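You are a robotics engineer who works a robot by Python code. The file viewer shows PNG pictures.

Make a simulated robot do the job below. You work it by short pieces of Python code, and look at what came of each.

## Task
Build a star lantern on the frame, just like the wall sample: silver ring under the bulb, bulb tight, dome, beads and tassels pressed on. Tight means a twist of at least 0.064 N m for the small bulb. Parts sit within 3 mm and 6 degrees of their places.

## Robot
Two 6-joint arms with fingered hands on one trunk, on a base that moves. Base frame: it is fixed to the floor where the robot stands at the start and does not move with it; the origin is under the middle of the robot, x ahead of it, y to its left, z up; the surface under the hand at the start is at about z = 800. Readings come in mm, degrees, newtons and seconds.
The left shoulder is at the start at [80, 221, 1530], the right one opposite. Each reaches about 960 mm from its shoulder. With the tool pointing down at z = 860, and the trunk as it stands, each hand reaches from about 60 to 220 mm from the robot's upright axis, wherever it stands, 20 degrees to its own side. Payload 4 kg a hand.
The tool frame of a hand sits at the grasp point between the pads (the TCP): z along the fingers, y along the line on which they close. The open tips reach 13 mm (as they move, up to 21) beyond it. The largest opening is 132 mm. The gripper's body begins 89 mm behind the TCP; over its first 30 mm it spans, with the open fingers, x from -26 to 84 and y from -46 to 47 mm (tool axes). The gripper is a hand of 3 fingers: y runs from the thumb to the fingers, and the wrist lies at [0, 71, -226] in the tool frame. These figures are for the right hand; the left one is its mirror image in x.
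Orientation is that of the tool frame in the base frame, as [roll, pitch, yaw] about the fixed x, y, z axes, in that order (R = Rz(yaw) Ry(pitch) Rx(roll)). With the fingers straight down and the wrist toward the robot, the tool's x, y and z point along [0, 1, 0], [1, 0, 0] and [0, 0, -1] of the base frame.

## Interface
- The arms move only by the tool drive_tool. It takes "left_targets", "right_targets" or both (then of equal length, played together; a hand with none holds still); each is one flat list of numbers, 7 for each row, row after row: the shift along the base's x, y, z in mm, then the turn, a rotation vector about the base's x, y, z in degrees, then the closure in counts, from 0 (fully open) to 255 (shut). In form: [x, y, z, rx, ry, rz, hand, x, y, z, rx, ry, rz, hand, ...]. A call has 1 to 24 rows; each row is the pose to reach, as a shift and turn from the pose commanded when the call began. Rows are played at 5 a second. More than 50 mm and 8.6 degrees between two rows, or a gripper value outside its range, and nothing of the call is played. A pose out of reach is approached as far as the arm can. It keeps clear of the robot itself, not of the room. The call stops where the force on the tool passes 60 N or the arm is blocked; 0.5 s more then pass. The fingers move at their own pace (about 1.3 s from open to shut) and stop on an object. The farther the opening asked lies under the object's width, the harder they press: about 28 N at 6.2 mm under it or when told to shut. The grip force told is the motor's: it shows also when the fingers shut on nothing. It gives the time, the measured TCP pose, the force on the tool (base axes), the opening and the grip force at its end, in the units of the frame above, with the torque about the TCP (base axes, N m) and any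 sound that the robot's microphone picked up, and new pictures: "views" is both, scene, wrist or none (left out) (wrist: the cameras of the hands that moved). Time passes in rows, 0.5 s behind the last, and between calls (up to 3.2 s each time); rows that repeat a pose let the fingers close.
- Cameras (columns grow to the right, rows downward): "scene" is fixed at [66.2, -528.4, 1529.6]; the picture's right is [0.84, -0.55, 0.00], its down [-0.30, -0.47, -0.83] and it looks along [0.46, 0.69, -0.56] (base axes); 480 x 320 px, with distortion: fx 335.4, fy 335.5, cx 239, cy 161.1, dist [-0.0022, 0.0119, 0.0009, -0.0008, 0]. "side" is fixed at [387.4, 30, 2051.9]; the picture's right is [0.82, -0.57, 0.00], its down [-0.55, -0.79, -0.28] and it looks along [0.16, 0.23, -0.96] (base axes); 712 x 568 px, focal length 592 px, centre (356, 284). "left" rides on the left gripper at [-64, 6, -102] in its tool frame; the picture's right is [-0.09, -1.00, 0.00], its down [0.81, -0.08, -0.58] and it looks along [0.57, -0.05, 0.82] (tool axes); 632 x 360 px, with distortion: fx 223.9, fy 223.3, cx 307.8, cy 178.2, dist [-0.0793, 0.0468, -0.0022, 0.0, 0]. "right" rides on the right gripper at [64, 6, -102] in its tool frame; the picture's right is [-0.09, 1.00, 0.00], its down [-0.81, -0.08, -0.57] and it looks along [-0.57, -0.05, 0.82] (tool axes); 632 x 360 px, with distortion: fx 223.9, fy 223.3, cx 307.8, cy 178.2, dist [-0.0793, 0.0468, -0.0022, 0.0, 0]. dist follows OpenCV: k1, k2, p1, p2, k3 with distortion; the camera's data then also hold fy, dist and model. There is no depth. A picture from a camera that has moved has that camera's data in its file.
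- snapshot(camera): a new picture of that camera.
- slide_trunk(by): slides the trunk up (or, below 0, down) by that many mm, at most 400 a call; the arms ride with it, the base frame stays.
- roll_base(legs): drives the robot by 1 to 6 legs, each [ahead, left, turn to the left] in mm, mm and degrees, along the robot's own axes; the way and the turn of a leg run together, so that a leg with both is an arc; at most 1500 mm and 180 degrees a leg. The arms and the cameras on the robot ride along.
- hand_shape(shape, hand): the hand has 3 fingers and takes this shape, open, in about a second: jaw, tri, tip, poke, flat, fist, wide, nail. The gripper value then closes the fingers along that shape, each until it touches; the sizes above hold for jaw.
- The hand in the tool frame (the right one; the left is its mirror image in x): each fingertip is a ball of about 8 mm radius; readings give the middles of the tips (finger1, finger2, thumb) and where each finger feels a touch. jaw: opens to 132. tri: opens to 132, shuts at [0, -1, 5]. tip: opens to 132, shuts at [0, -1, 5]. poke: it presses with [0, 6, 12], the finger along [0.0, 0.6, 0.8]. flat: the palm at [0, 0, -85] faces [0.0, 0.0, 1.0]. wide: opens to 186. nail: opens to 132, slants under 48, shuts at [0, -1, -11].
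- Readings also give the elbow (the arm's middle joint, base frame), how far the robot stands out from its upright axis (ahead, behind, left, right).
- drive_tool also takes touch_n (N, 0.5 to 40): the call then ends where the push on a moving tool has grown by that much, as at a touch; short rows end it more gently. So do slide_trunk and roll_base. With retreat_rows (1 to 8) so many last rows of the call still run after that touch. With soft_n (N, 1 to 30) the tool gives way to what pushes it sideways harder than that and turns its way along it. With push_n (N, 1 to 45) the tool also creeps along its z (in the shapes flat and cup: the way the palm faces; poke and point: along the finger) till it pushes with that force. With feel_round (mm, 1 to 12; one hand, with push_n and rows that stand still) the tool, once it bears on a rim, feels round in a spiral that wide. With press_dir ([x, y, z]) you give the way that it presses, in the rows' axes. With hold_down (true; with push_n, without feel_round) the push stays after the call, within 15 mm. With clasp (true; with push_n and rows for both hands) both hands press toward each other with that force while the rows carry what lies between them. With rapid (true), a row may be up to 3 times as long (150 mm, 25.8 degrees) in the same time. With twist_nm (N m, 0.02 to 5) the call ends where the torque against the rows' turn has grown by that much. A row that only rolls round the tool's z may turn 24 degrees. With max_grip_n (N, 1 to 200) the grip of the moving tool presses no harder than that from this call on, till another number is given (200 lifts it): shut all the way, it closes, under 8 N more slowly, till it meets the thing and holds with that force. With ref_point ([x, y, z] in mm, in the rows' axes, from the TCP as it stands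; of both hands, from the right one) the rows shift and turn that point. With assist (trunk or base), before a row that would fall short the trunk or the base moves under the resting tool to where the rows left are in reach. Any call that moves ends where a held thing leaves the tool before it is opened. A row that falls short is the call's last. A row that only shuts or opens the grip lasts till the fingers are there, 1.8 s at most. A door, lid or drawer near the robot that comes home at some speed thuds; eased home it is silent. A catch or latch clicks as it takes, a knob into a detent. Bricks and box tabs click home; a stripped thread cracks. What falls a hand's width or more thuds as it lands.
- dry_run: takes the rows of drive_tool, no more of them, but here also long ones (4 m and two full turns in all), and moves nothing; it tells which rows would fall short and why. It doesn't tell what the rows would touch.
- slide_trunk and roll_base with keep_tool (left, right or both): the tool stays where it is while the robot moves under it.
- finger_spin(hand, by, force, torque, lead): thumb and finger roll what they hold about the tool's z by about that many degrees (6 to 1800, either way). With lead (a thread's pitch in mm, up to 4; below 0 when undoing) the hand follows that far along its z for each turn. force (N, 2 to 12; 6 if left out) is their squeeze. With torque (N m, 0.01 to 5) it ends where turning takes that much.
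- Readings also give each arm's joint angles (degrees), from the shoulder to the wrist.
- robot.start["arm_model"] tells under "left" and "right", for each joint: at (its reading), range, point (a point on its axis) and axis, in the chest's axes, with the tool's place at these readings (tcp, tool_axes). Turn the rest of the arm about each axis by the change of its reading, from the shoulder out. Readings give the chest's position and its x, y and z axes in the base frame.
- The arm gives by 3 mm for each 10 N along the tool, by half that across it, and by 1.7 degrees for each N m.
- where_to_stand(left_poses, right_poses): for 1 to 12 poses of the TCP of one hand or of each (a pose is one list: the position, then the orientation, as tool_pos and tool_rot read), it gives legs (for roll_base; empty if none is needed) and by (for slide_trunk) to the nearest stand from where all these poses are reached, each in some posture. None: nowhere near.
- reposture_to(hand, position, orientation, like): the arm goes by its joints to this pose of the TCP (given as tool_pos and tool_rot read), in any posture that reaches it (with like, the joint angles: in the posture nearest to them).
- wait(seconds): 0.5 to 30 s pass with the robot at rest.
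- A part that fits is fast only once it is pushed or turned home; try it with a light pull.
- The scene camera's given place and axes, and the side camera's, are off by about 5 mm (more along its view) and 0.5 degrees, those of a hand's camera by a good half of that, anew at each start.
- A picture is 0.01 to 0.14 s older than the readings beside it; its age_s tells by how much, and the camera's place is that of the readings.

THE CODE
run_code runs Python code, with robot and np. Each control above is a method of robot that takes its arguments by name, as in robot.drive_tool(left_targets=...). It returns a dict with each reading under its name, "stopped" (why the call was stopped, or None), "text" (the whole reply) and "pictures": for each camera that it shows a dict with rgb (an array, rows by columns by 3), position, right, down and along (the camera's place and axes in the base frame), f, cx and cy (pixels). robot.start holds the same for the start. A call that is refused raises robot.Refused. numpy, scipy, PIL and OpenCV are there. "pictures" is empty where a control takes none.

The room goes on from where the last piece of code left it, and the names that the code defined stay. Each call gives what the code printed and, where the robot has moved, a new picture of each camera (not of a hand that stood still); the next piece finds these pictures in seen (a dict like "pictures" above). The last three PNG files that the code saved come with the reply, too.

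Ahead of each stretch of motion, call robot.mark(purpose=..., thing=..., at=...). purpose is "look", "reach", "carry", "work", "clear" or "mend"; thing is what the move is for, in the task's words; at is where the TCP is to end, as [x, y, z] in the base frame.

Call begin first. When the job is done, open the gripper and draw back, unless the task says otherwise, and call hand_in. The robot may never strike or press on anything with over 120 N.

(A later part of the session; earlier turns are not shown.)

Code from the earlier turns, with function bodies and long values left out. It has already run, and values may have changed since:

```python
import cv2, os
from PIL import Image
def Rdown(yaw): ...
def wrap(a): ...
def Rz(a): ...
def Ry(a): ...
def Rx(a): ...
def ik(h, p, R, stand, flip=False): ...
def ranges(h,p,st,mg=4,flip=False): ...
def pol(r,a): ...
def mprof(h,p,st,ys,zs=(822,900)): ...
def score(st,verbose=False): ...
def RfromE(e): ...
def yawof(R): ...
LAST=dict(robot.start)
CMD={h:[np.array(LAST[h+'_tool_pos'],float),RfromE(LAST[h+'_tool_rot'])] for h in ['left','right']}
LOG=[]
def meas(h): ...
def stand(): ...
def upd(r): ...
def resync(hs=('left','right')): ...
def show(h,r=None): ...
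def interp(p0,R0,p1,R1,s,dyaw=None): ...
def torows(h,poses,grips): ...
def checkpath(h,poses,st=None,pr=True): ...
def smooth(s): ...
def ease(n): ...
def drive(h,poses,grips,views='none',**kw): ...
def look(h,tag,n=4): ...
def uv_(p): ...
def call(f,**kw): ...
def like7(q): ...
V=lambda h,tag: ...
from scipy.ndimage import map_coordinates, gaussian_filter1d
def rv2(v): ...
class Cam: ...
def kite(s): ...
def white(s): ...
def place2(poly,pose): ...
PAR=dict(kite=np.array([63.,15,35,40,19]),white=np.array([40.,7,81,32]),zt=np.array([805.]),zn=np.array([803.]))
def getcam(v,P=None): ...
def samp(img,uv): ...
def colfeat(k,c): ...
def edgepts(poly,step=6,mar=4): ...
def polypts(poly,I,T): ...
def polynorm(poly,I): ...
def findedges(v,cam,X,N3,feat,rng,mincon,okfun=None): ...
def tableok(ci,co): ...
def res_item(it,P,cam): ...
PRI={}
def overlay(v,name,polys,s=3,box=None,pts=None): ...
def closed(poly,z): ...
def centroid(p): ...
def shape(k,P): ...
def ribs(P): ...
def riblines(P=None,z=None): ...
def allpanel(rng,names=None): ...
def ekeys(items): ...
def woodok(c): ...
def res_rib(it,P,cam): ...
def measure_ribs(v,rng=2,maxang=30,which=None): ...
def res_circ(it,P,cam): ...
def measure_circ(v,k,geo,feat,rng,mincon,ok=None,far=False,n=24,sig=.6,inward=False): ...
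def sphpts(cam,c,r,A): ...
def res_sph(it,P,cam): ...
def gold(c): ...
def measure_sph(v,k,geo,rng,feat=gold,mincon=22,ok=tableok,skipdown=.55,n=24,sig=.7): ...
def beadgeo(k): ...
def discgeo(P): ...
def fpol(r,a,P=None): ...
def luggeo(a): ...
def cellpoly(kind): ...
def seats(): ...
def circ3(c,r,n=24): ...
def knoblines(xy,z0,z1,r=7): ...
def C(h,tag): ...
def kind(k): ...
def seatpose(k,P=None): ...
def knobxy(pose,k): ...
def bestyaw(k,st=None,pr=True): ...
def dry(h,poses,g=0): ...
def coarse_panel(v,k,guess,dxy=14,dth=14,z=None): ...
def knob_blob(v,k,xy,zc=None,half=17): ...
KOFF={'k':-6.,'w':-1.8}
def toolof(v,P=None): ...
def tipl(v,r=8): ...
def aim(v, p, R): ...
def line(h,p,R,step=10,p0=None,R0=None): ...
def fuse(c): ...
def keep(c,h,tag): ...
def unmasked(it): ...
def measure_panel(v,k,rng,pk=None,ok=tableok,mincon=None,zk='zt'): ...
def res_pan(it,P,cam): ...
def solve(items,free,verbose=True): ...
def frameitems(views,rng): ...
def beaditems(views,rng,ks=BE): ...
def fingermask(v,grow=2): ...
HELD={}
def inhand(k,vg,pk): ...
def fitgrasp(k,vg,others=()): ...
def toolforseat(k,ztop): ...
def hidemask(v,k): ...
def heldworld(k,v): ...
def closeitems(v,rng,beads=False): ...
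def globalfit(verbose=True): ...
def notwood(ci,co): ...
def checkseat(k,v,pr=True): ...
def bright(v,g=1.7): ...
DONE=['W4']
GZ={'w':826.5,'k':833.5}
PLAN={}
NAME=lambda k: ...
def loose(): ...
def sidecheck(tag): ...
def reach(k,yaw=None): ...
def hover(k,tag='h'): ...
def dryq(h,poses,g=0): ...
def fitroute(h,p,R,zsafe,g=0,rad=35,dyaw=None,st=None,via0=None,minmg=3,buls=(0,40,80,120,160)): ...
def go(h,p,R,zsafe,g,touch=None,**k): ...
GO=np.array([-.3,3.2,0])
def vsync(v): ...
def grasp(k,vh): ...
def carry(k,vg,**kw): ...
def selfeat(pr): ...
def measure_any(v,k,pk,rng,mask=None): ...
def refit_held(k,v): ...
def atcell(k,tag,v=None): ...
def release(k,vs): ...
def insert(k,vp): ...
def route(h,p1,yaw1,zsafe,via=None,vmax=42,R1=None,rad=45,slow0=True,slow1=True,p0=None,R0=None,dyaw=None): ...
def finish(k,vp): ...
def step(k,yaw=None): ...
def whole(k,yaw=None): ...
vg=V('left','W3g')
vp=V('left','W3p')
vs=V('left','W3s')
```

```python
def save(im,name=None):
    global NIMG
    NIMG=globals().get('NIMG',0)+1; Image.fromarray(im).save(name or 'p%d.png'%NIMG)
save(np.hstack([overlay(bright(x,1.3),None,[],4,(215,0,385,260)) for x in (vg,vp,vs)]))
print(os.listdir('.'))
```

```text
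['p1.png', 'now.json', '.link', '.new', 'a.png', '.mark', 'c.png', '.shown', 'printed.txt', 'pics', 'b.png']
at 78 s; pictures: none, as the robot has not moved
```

View /workdir/runs/start0/p1.png

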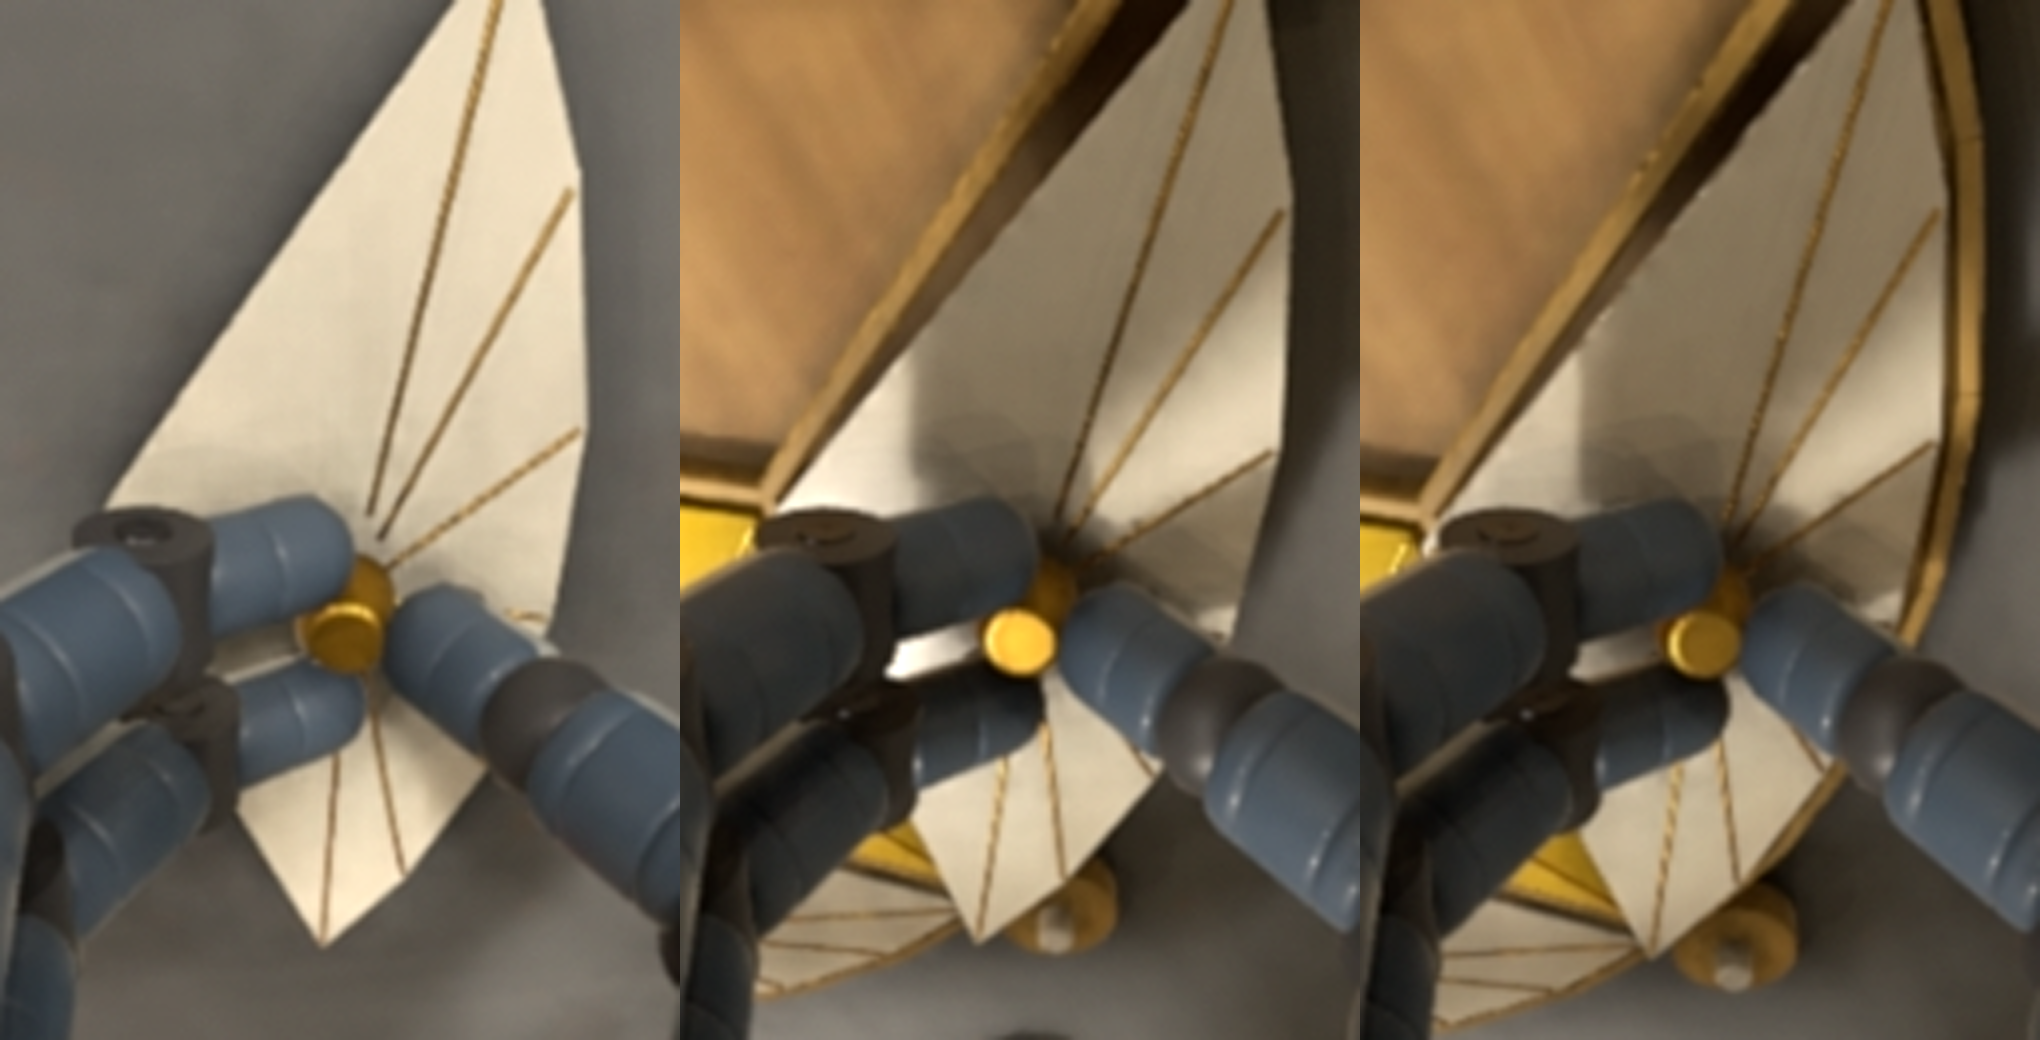

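```python
def pose6(q): return np.r_[q[:2],q[3]],rv2([q[4],q[5],0])@Rz(q[2])
def res_p6(it,P,cam):
    c,R=pose6(P[it['pk']]); s=polypts(shape(it['k'],P),it['I'],it['T']); X=c+np.c_[s,np.zeros(len(s))]@R.T
    return (((cam.proj(X)-it['uv'])*it['n']).sum(1)+it['w']*P['al'][int(it['k'][0]!='W')])/it['sig']
def pfeat(k):
    if k[0]=='W': return lambda c:c[...,2]*1.6
    return {'red':lambda c:1.2*c[...,0]-2*c[...,1]+.3*c[...,2]+20,'orange':lambda c:1.2*c[...,0]-1.2*c[...,1]-.8*c[...,2],'yellow':lambda c:c[...,1]-1.3*c[...,2],'green':lambda c:2*(c[...,1]-c[...,0]),'blue':lambda c:1.5*(c[...,2]-c[...,0])}[k]
def measure6(v,k,pk,rng):
    cam=getcam(v); c,R=pose6(PAR[pk]); poly=shape(k,PAR); I,T=edgepts(poly,3,3); s=polypts(poly,I,T); X=c+np.c_[s,np.zeros(len(s))]@R.T; N=np.c_[polynorm(poly,I),np.zeros(len(I))]@R.T
    e=findedges(v,cam,X,N,pfeat(k),rng,16); i=e[:,0].astype(int)
    w=np.maximum(0,((cam.proj(X[i]-[0,0,8])-cam.proj(X[i]))*e[:,3:5]).sum(1)); w_=np.where(w<2.5,w,np.maximum(0,5-w))
    it=dict(v=v,k=k,pk=pk,I=I[i],T=T[i],w=w_,sig=np.where(w>.5,1.2,.6),uv=e[:,1:3],n=e[:,3:5],type='p6',fn=res_p6)
    if v['h'] not in('left','right'): return it
    m0=v.get('mask'); v['mask']=fingermask(v,3); it=unmasked(it); v['mask']=m0 if m0 is not None else v['mask']; return it
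def coarse6(v,k,q0,dth=9):
    cam=getcam(v); F=pfeat(k)(v['rgb'].astype(float)); mk=fingermask(v,3); poly=shape(k,PAR); I,T=edgepts(poly,4); X=polypts(poly,I,T)-[KOFF[kind(k)],0]; N=polynorm(poly,I); kx=knobxy(q0,k); best=(-1e9,None)
    g=np.arange(-3,3.1,1); G=np.array(np.meshgrid(g,g)).reshape(2,-1).T+kx
    for th in np.arange(-dth,dth+.1,.75):
        Rm=Rz(q0[2]+th)[:2,:2]
        def s_(Q):
            Q=((Q@Rm.T)[None]+G[:,None]).reshape(-1,2); u=cam.proj(np.c_[Q,np.full(len(Q),q0[3])]); return map_coordinates(F,[u[:,1],u[:,0]],order=1,mode='nearest').reshape(len(G),-1),map_coordinates(mk,[u[:,1],u[:,0]],order=0,cval=1).reshape(len(G),-1)
        a,ma=s_(X-1.3*N); b,mb=s_(X+1.3*N); sc=(np.clip(a-b,-20,50)*(ma==0)*(mb==0)).sum(1); j=sc.argmax()
        if sc[j]>best[0]: best=(sc[j],np.r_[G[j]-Rm@[KOFF[kind(k)],0],q0[2]+th,q0[3],0,0])
    return best[1]
HELD0={}
def refit_held(k,v):
    if k not in HELD0: HELD0[k]=HELD[k]
    tp,tR=toolof(v); o,Rr=HELD0[k]; c=tp+tR@o; q0=np.r_[c[:2],yawof(tR@Rr),c[2],0,0]; pk=k+'held'; PAR[pk]=coarse6(v,k,q0); PRI[pk]=(np.r_[q0[:2],PAR[pk][2],q0[3:]],np.array([1.5,1.5,3,.4,1.5,1.5]))
    for rng in (4,2.5,1.5): m=measure6(v,k,pk,rng); solve([m],[pk],False)
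    print('in-hand change x,y,yaw,z,tilts',np.round(PAR[pk]-q0,2),'pts',len(m['uv']),'res',np.round(np.std(res_p6(m,PAR,getcam(v))),2))
    c,R=pose6(PAR[pk]); HELD[k]=(tR.T@(c-tp),tR.T@R); return m
inhand('W3',vg,'W3g'); HELD0['W3']=HELD['W3']
vp=atcell('W3','p',vp); save(np.array(Image.open('a.png')))
vs=atcell('W3','s',vs)
```

```text
in hand [-0.68  1.1  17.66] yaw rel 86.46
rms 0.40 n 79
in-hand change x,y,yaw,z,tilts [ 0.39 -0.21 -3.81  0.03 -1.   -1.46] pts 75 res 0.33
[('rib', 35), ('disc', 13), ('lug', 6), ('lug', 8), ('lug', 11)] held-seat [-0.21 -1.71 16.91 -3.97] tool-cmd [ 0.2  1.4 11.8]
rms 0.39 n 74
in-hand change x,y,yaw,z,tilts [-1.61 -0.07 -3.57  0.21 -1.17  3.68] pts 74 res 0.48
[('rib', 30), ('disc', 13), ('lug', 6), ('lug', 12), ('lug', 7)] held-seat [-2.79 -2.94  5.48 -3.24] tool-cmd [-0.3  0.   0.1]
at 78 s; pictures: p2.png, a.png
```

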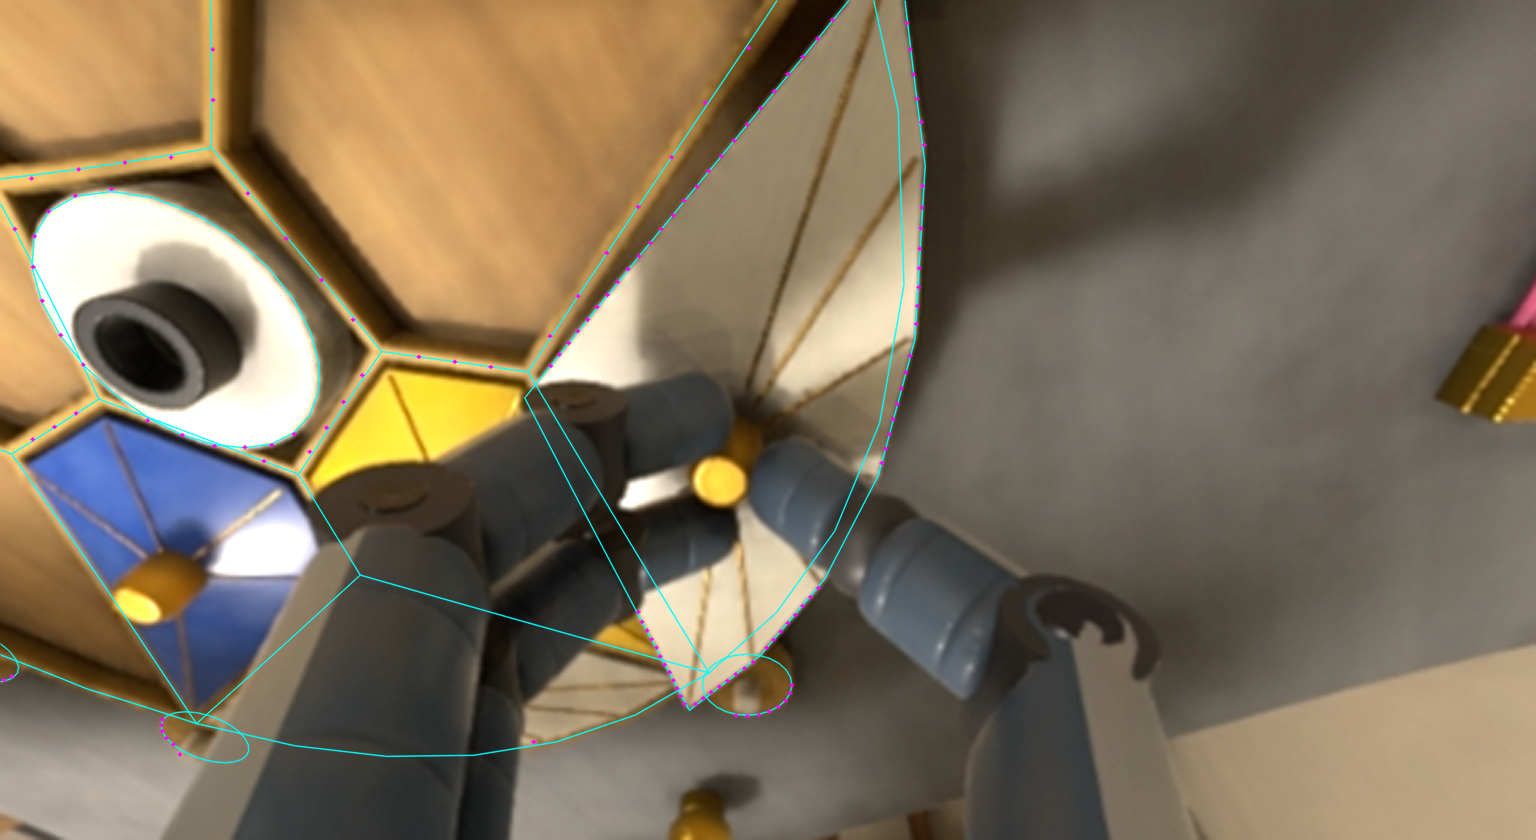

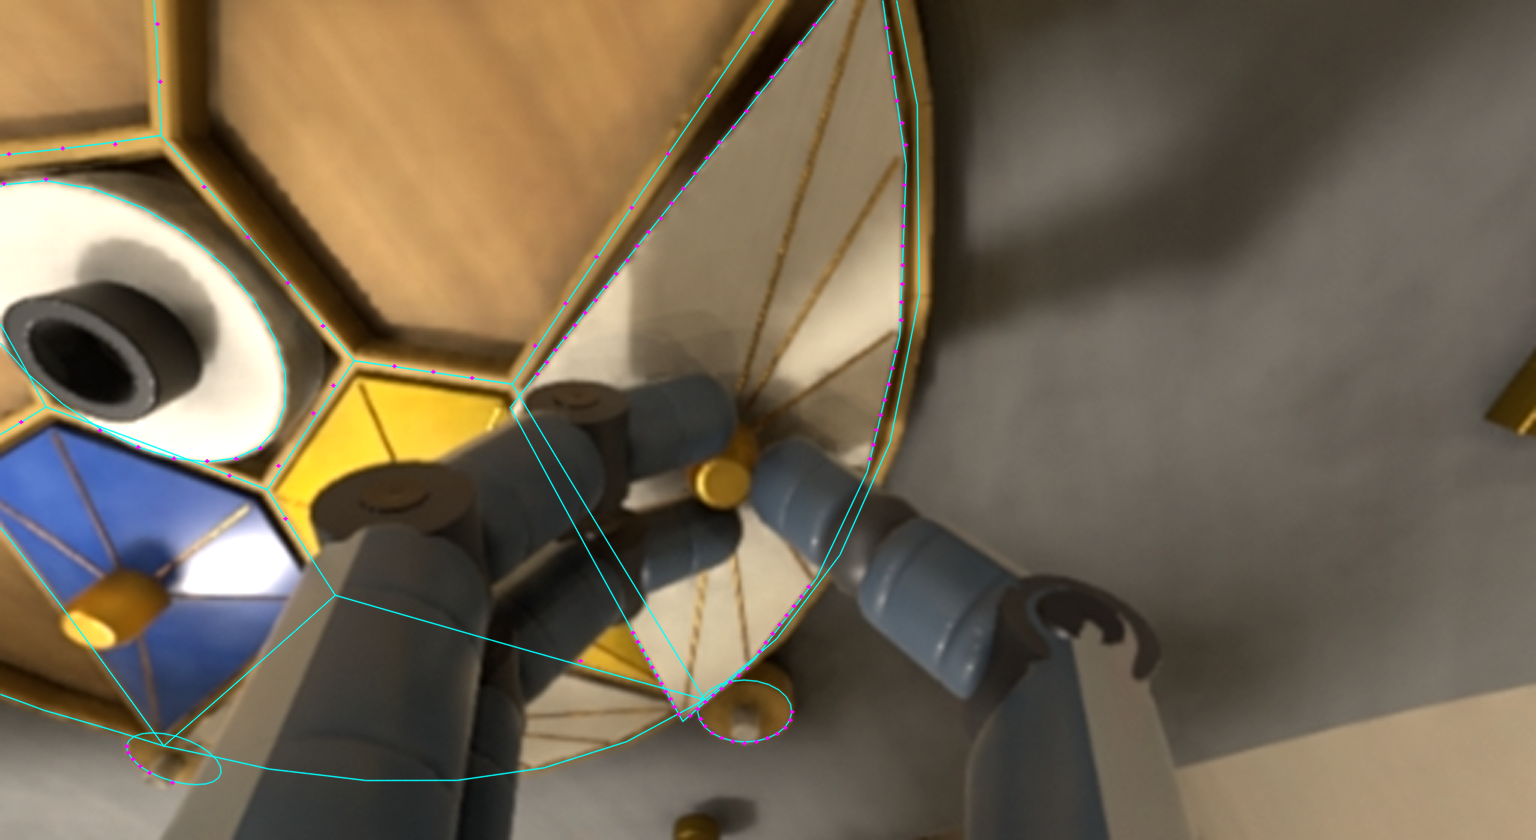

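```python
def toolforseat(k,ztop,lev=2.5):
    sp=seatpose(k); o,Rr=HELD[k]; R=Rz(sp[2])@Rr.T; tilt=np.degrees(np.arccos(-R[2,2]))
    if tilt<lev:
        R=Rdown(yawof(R)); R=Rz(float(wrap(sp[2]-yawof(R@Rr))))@R
    return np.r_[sp[:2],ztop]-R@o,R
vsync(vs); p,R=toolforseat('W3',PAR['zr'][0]+12,lev=9); p0,R0=CMD['left']; print(p-p0)
robot.mark(purpose='mend',thing='white panel',at=[float(x) for x in p-[0,0,11]])
r=drive('left',[(p0+[0,0,4],R0),interp(p0+[0,0,5],R0,p,R,.6),(p,R)],255)
vp=atcell('W3','p2')
```

```text
[2.76245549 3.11467386 6.53679786]
t 79.4 stop: None | left pos [746.7, -64.0, 844.6] rot [-179.9, 0.0, -107.7] meas-cmd [ 0.5 -0.1 -0.9] [-0.03 -0.1   0.04] F [0.4, 0.1, -0.5] T [0.02, -0.01, 0.02] w 4.6 gf 11.3 q [-30.2, 35.8, 0.0, 50.9, -22.2, -52.0, -144.2] chest 1410.7
   extra {'left_touch': [[-6.3, 6.2, 4.9], [6.1, 4.1, 4.5], [-0.4, -3.2, 3.7]], "left joints allow a turn about the tool's z of": [20.0, -40.0]}
rms 0.44 n 75
in-hand change x,y,yaw,z,tilts [-0.45 -0.17 -4.72  0.13 -0.98 -0.36] pts 74 res 0.3
[('rib', 30), ('disc', 13), ('lug', 11), ('lug', 9), ('lug', 6)] held-seat [ 0.51 -0.56 11.35 -1.03] tool-cmd [-0.7 -0.6 -0.6]
at 79 s; pictures: scene, left, side, a.png
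```

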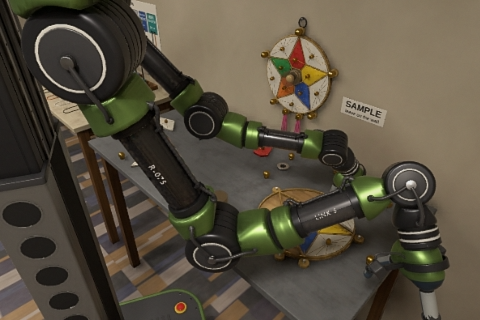

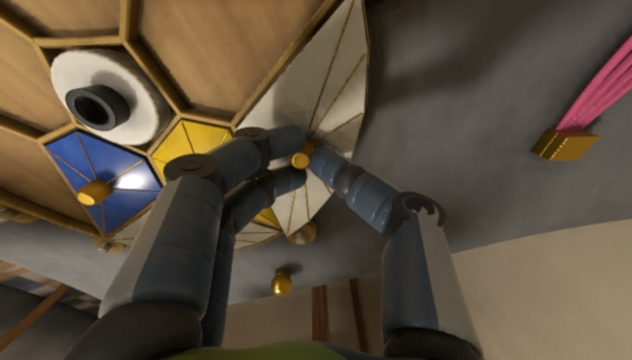

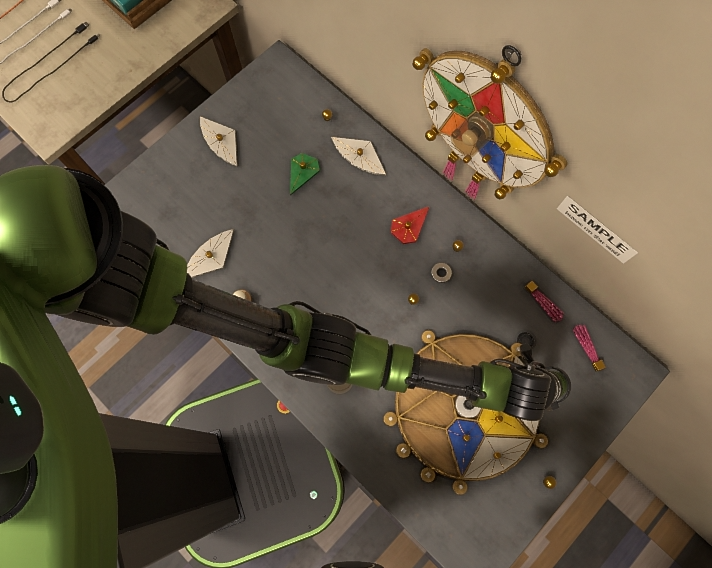

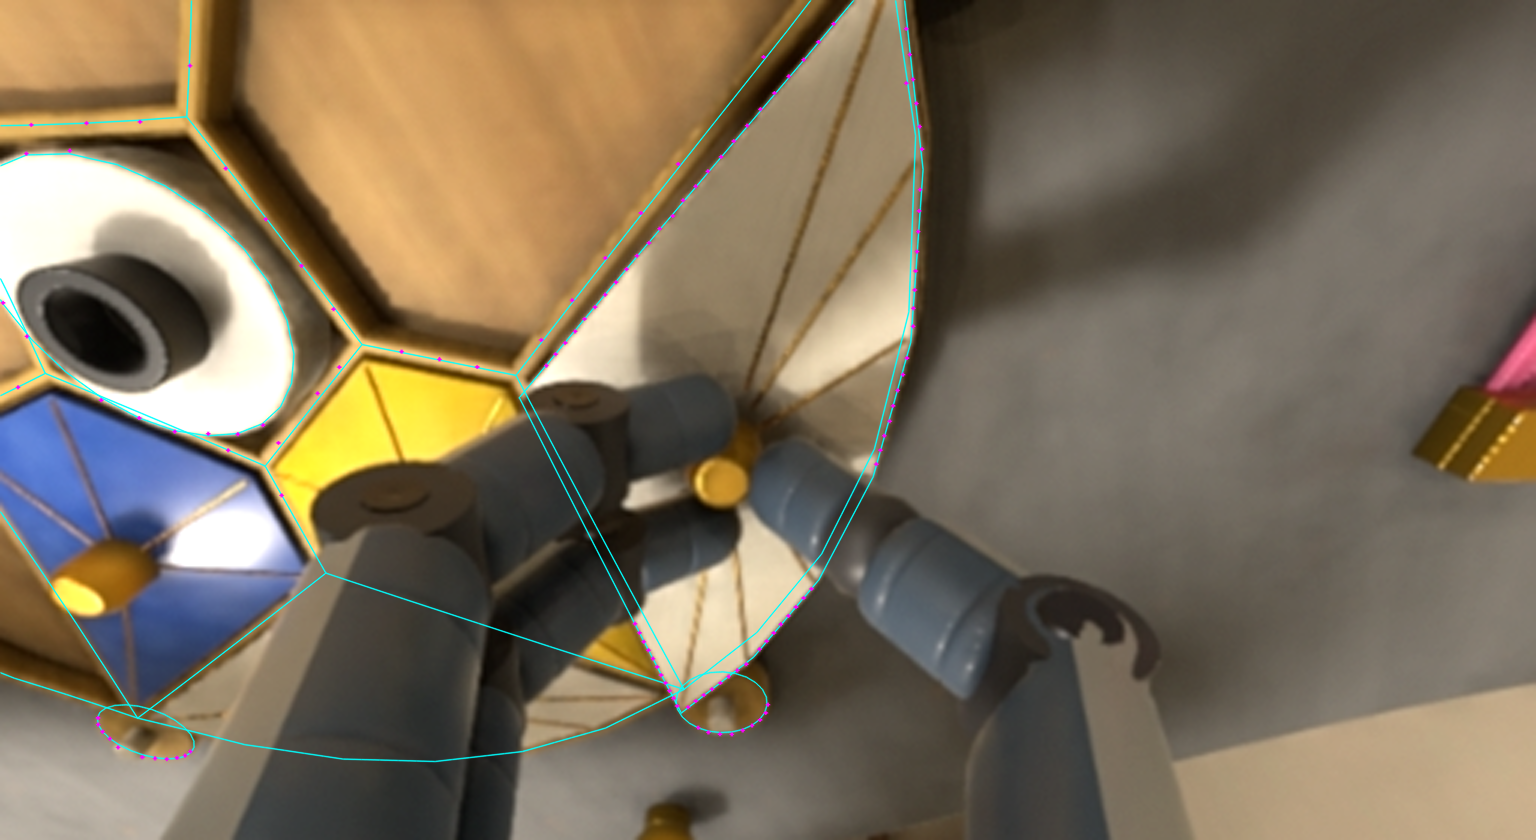

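```python
def release(k,vs):
    robot.mark(purpose='clear',thing=NAME(k),at=[float(x) for x in CMD['left'][0]+[0,0,1]])
    r=drive('left',[(CMD['left'][0]+[0,0,.8],CMD['left'][1])],204); DONE.append(k)
    v=look('left',k+'r'); ek='e_left'+k+'r'; pk=k+'s'
    for rng in (4,2): solve(closeitems(v,rng),[ek],False)
    PAR[pk]=np.r_[seatpose(k),PAR['zr'][0]+1,0,0]; PRI[pk]=(PAR[pk].copy(),np.array([3,3,3,2.,2,2]))
    for rng in (3,2,1.5): m=measure6(v,k,pk,rng); solve([m],[pk],False)
    d=PAR[pk]-np.r_[seatpose(k),PAR['zr'][0],0,0]; print(k,'SEAT error xy,yaw, top over ribs, tilts',np.round(d,2),len(m['uv']),'res',np.round(np.std(res_p6(m,PAR,getcam(v))),2)); vsync(v)
    overlay(bright(v,1.4),'b.png',[],3,(100,0,520,260)); v['ok']=np.abs(d[:3]).max()<2 and d[3]<3; return v
robot.mark(purpose='carry',thing='white panel',at=[float(x) for x in CMD['left'][0]-[0,0,10]])
vr=finish('W3',vp)
```

```text
t 81.2 stop: stopped in row 5 (left hand): the force on the tool changed by as much as was asked; the commanded pose now lies on the row's line, as far along as the tool got | left pos [744.1, -64.2, 833.4] rot [-180.0, 0.1, -106.8] meas-cmd [0. 0. 0.] [0. 0. 0.] F [0.4, -1.2, 0.5] T [0.0, 0.0, -0.04] w 4.9 gf 11.9 q [-30.2, 36.2, 0.0, 48.5, -23.5, -50.7, -141.9] chest 1410.7
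   extra {'left_touch': [[-7.5, 6.2, 5.3], [5.8, 4.2, 5.5], [0.5, -5.6, 3.3]], "left joints allow a turn about the tool's z of": [20.0, -40.0], 'stopped in row 5 (left hand)': "the force on the tool changed by as much as was asked; the commanded pose now lies on the row's line, as far along as the tool got"}
rms 0.35 n 72
in-hand change x,y,yaw,z,tilts [-0.2  -0.33 -4.81  0.04  0.07  0.06] pts 74 res 0.25
[('rib', 31), ('disc', 12), ('lug', 11), ('lug', 12)] held-seat [-0.5   0.35  0.2  -0.15] tool-cmd [0.2 0.8 0.4]
touchdown over pick height 7.2
t 82.5 stop: None | left pos [745.6, -62.8, 834.7] rot [-180.0, 0.1, -106.8] meas-cmd [1.5 1.4 0.5] [0. 0. 0.] F [-0.3, 0.4, 0.0] T [-0.02, 0.02, 0.01] w 27.3 gf 0.0 q [-30.2, 36.2, 0.0, 48.6, -23.5, -50.8, -142.1] chest 1410.7
   extra {"left joints allow a turn about the tool's z of": [20.0, -40.0]}
W3 SEAT error xy,yaw, top over ribs, tilts [ 0.44  0.84 -0.16  0.34  0.21  0.15] 78 res 0.3
at 83 s; pictures: scene, left, side, a.png, b.png
```

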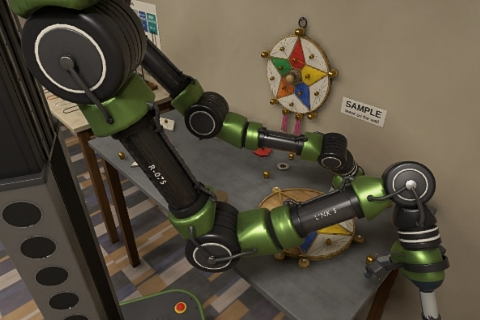

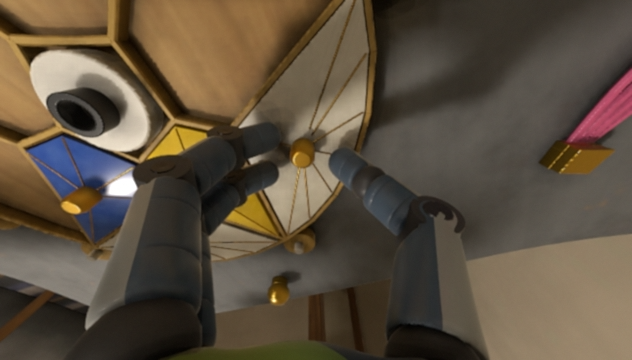

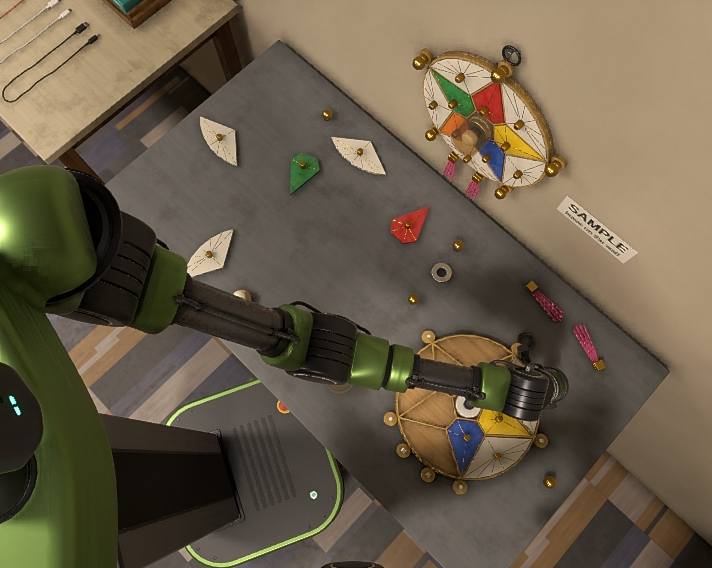

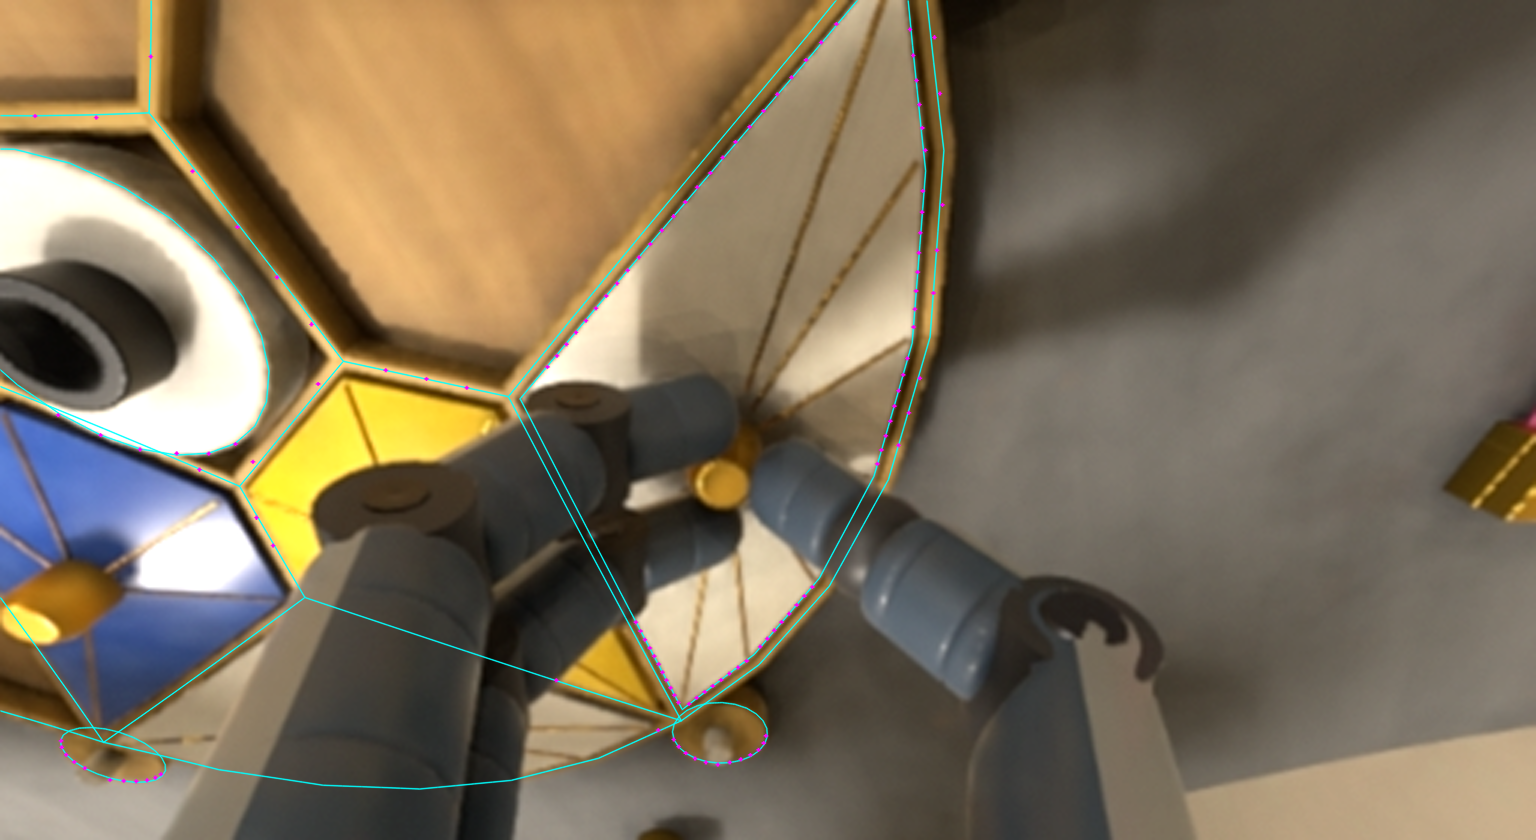

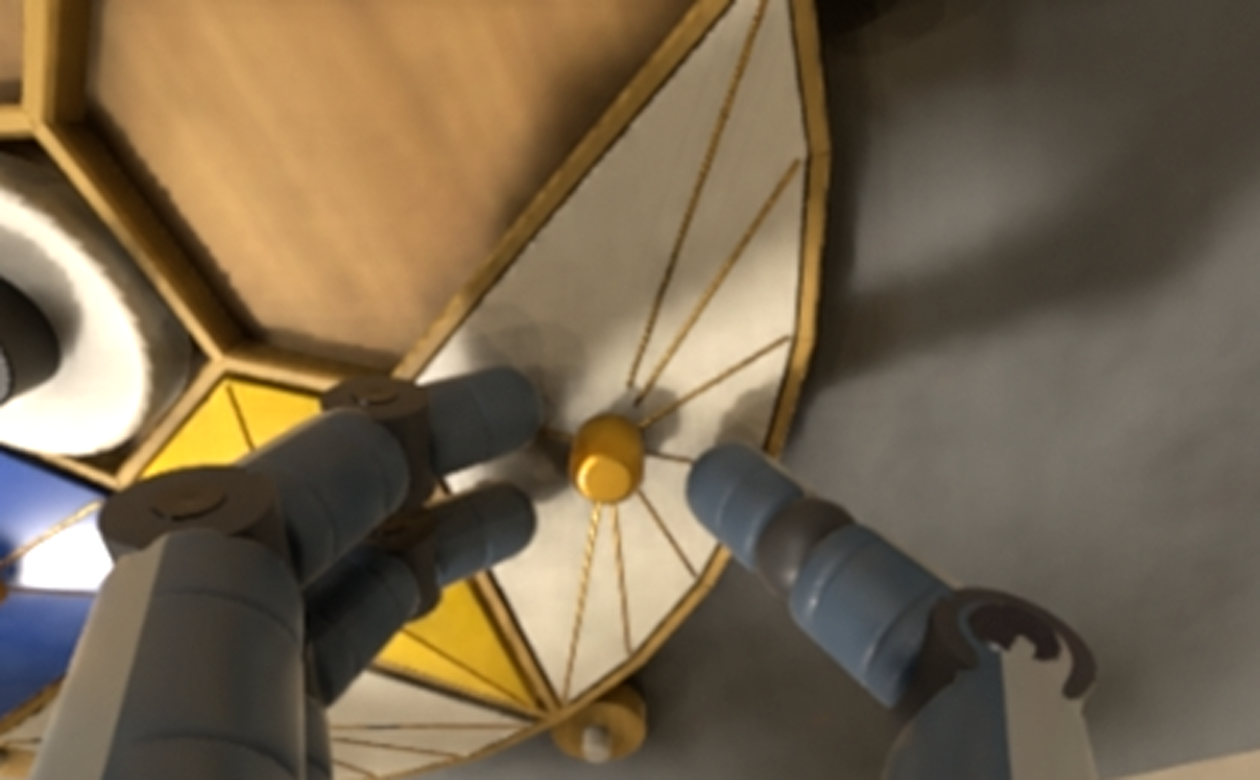

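```python
GZ['w']=826.0
_ref=refit_held
def refit_held(k,v):
    m=_ref(k,v); v['res']=np.std(res_p6(m,PAR,getcam(v))); v['npts']=len(m['uv']); return m
def finish(k,vp):
    if np.abs(vp['err'][[0,1]]).max()>3.5 or abs(vp['err'][3])>6 or vp['res']>.62 or vp['npts']<25: print('UNSURE, look first'); return None
    vs=insert(k,vp)
    if not vs['ok']: print('NOT SEATED'); return vs
    return release(k,vs)
def insert(k,vp):
    vsync(vp); p,R=toolforseat(k,PAR['zr'][0]+10); p0,R0=CMD['left']; big=abs(vp['err'][3])>1.5 or np.hypot(*vp['err'][:2])>2
    ps=([(np.r_[p[:2],(p0[2]+p[2])/2],R)] if big else [])+[(p,R)]+line('left',p-[0,0,12],R,3.1,p,R)
    r=drive('left',ps,255,touch_n=2.5)
    v=atcell(k,'s'); dz=toolof(v)[0][2]-toolof(V('left',k+'g'))[0][2]; print('touchdown over pick height',round(dz,1)); v['ok']=dz<9.8 and v['err'][2]<3.2
    return v
def show(h,r=None):
    r=r or LAST; p,R=meas(h)
    print('t',r.get('t'),'stop:',(r.get('stopped') or '-')[:70],'|',h,r[h+'_tool_pos'],r[h+'_tool_rot'],'m-c',np.round(p-CMD[h][0],1),'F',r.get(h+'_mean force') or r[h+'_wrist_force'],'T',r[h+'_ft_torque'],'w',r[h+'_grip_width'],'gf',r[h+'_grasp_force'])
    known=set(robot.start.keys())
    ex={k:v for k,v in r.items() if k not in known and k!='pictures' and 'allow a turn' not in k and 'mean force' not in k and not k.startswith('stopped in')}
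    if ex: print('   ',ex)
vr=whole('W1')
```

```text
W1 d -7 best -54 margin 9.5 ok range (np.int64(-58), np.int64(-42))
route rows 19 margin 10.1 rapid False bulge 0
t 87.5 stop: - | left [794.6, 590.4, 847.4] [-180.0, -0.1, -54.0] m-c [-0.1  0.9 -0.6] F [0.2, -0.2, 0.0] T [0.03, 0.0, 0.01] w 27.6 gf 0.1
score 56 pts 46 shift vs known [ 0.43  0.01 -0.07] e [-0.15  0.3   0.07  0.17 -0.05  0.05] knob in tool [ 1.4  3.1 21.6] tool-cmd [-0.7  1.3 -0.4]
t 88.9 stop: - | left [794.2, 588.6, 826.0] [-180.0, -0.2, -54.0] m-c [-1.  -0.9  0. ] F [-0.1, -0.5, -0.5] T [0.0, -0.03, 0.02] w 27.6 gf 0.0
t 90.9 stop: - | left [794.0, 588.5, 826.0] [-180.0, -0.1, -54.0] m-c [-1.2 -1.   0. ] F [0.19, 0.03, 0.2] T [0.0, 0.01, 0.0] w 3.3 gf 8.5
    {'left_touch': [[-6.9, 8.4, 4.4], [5.8, 5.5, 3.0], [-0.4, -1.9, 4.4]]}
t 91.4 stop: - | left [794.0, 588.5, 826.1] [179.9, -0.1, -54.0] m-c [-1.2 -1.   0.1] F [0.52, -0.25, 0.07] T [0.0, 0.03, 0.03] w 3.3 gf 7.7
    {'left_touch': [[-7.4, 9.2, 4.9], [5.0, 5.8, 3.2], [-0.6, -2.3, 3.3]]}
W1g [ 789.21  586.56 -164.14] +- [0.79 0.8  0.16]
e_leftW1g [ 0.02  0.   -0.33 -0.    0.01  0.  ] +- [0.75 0.75 0.28 0.1  0.1  0.1 ]
rms 0.30 n 48
in hand [-1.83  5.71 16.87] yaw rel -110.16
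GRASP CHECK FAILED
at 91 s; pictures: scene, left, side, a.png
```

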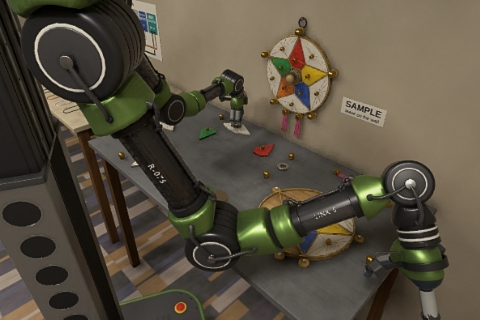

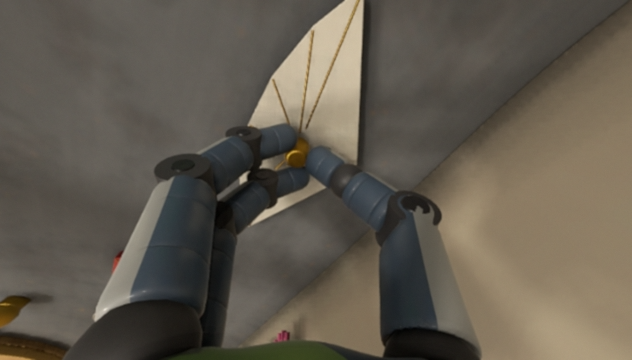

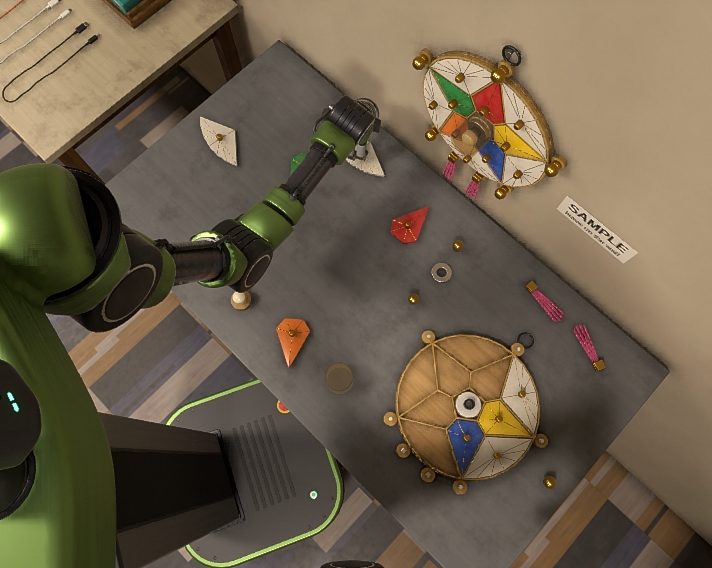

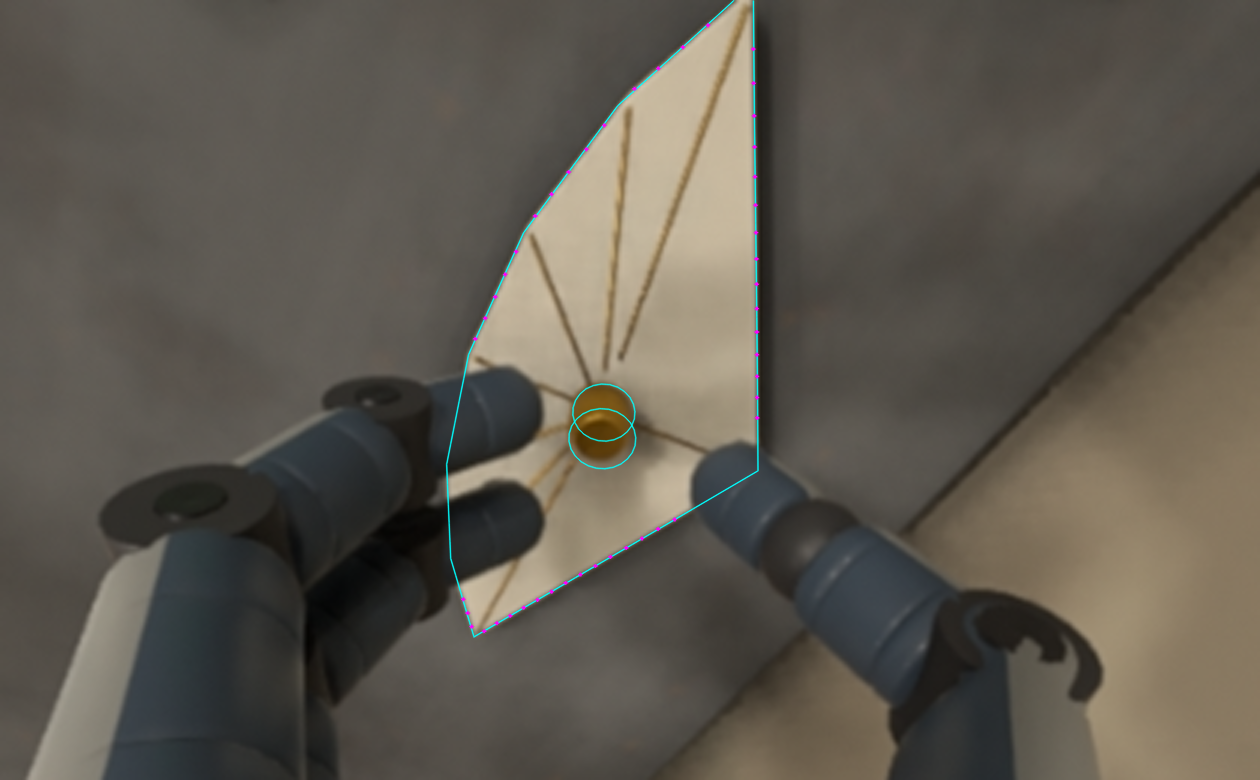

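```python
def step(k,yaw=None):
    vh=reach(k,yaw)
    if not vh['ok']: print('HOVER CHECK FAILED'); return None
    vg=grasp(k,vh)
    if vg is None or sum(t is not None for t in (LOG[-1].get('left_touch') or []))<3 or LAST['left_grasp_force']<6: print('GRASP CHECK FAILED'); return None
    return carry(k,vg)
def grasp(k,vh):
    y=PLAN[k]; kx=knobxy(PAR[k+'hh'],k); vsync(vh); p=np.r_[kx,GZ[kind(k)]]-Rdown(y)@GO; R=Rdown(y)
    p0=CMD['left'][0]; ps=[(np.r_[p0[:2]+(p[:2]-p0[:2])*a,p0[2]+(p[2]-p0[2])*b],R) for a,b in((.8,.25),(1,.6),(1,.88),(1,1))]
    r=drive('left',ps,204,touch_n=3)
    if r['stopped']: return None
    r=drive('left',[(p,R)]*2,255,max_grip_n=15)
    if r['left_grasp_force']<6: r=drive('left',[(p,R)]*2,255)
    vg=look('left',k+'g'); PAR[k]=PAR[k+'hh'].copy(); it=fitgrasp(k,vg,[o for o in loose() if o!=k]); return vg
vp=carry('W1',V('left','W1g')); vr=finish('W1',vp)
```

```text
route rows 21 margin 10.5 rapid False bulge 0
t 96.8 stop: - | left [536.6, -36.9, 847.1] [-179.8, 0.1, -58.6] m-c [ 0.5 -1.1 -0.8] F [-0.6, -0.1, -0.3] T [0.0, 0.01, 0.03] w 2.8 gf 8.7
    {'left_touch': [[-7.0, 8.1, 5.5], [6.4, 4.9, 3.9], [-0.4, -0.8, 4.3]]}
rms 0.40 n 107
in-hand change x,y,yaw,z,tilts [ 0.12 -0.03 -6.5   0.03  0.54 -1.27] pts 62 res 0.37
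[('rib', 52), ('disc', 6), ('lug', 12), ('lug', 10), ('lug', 16), ('lug', 5)] held-seat [ 1.09 -0.84 14.47 -6.34] tool-cmd [ 0.9 -0.8 -0.5]
UNSURE, look first
at 97 s; pictures: scene, left, side, a.png
```

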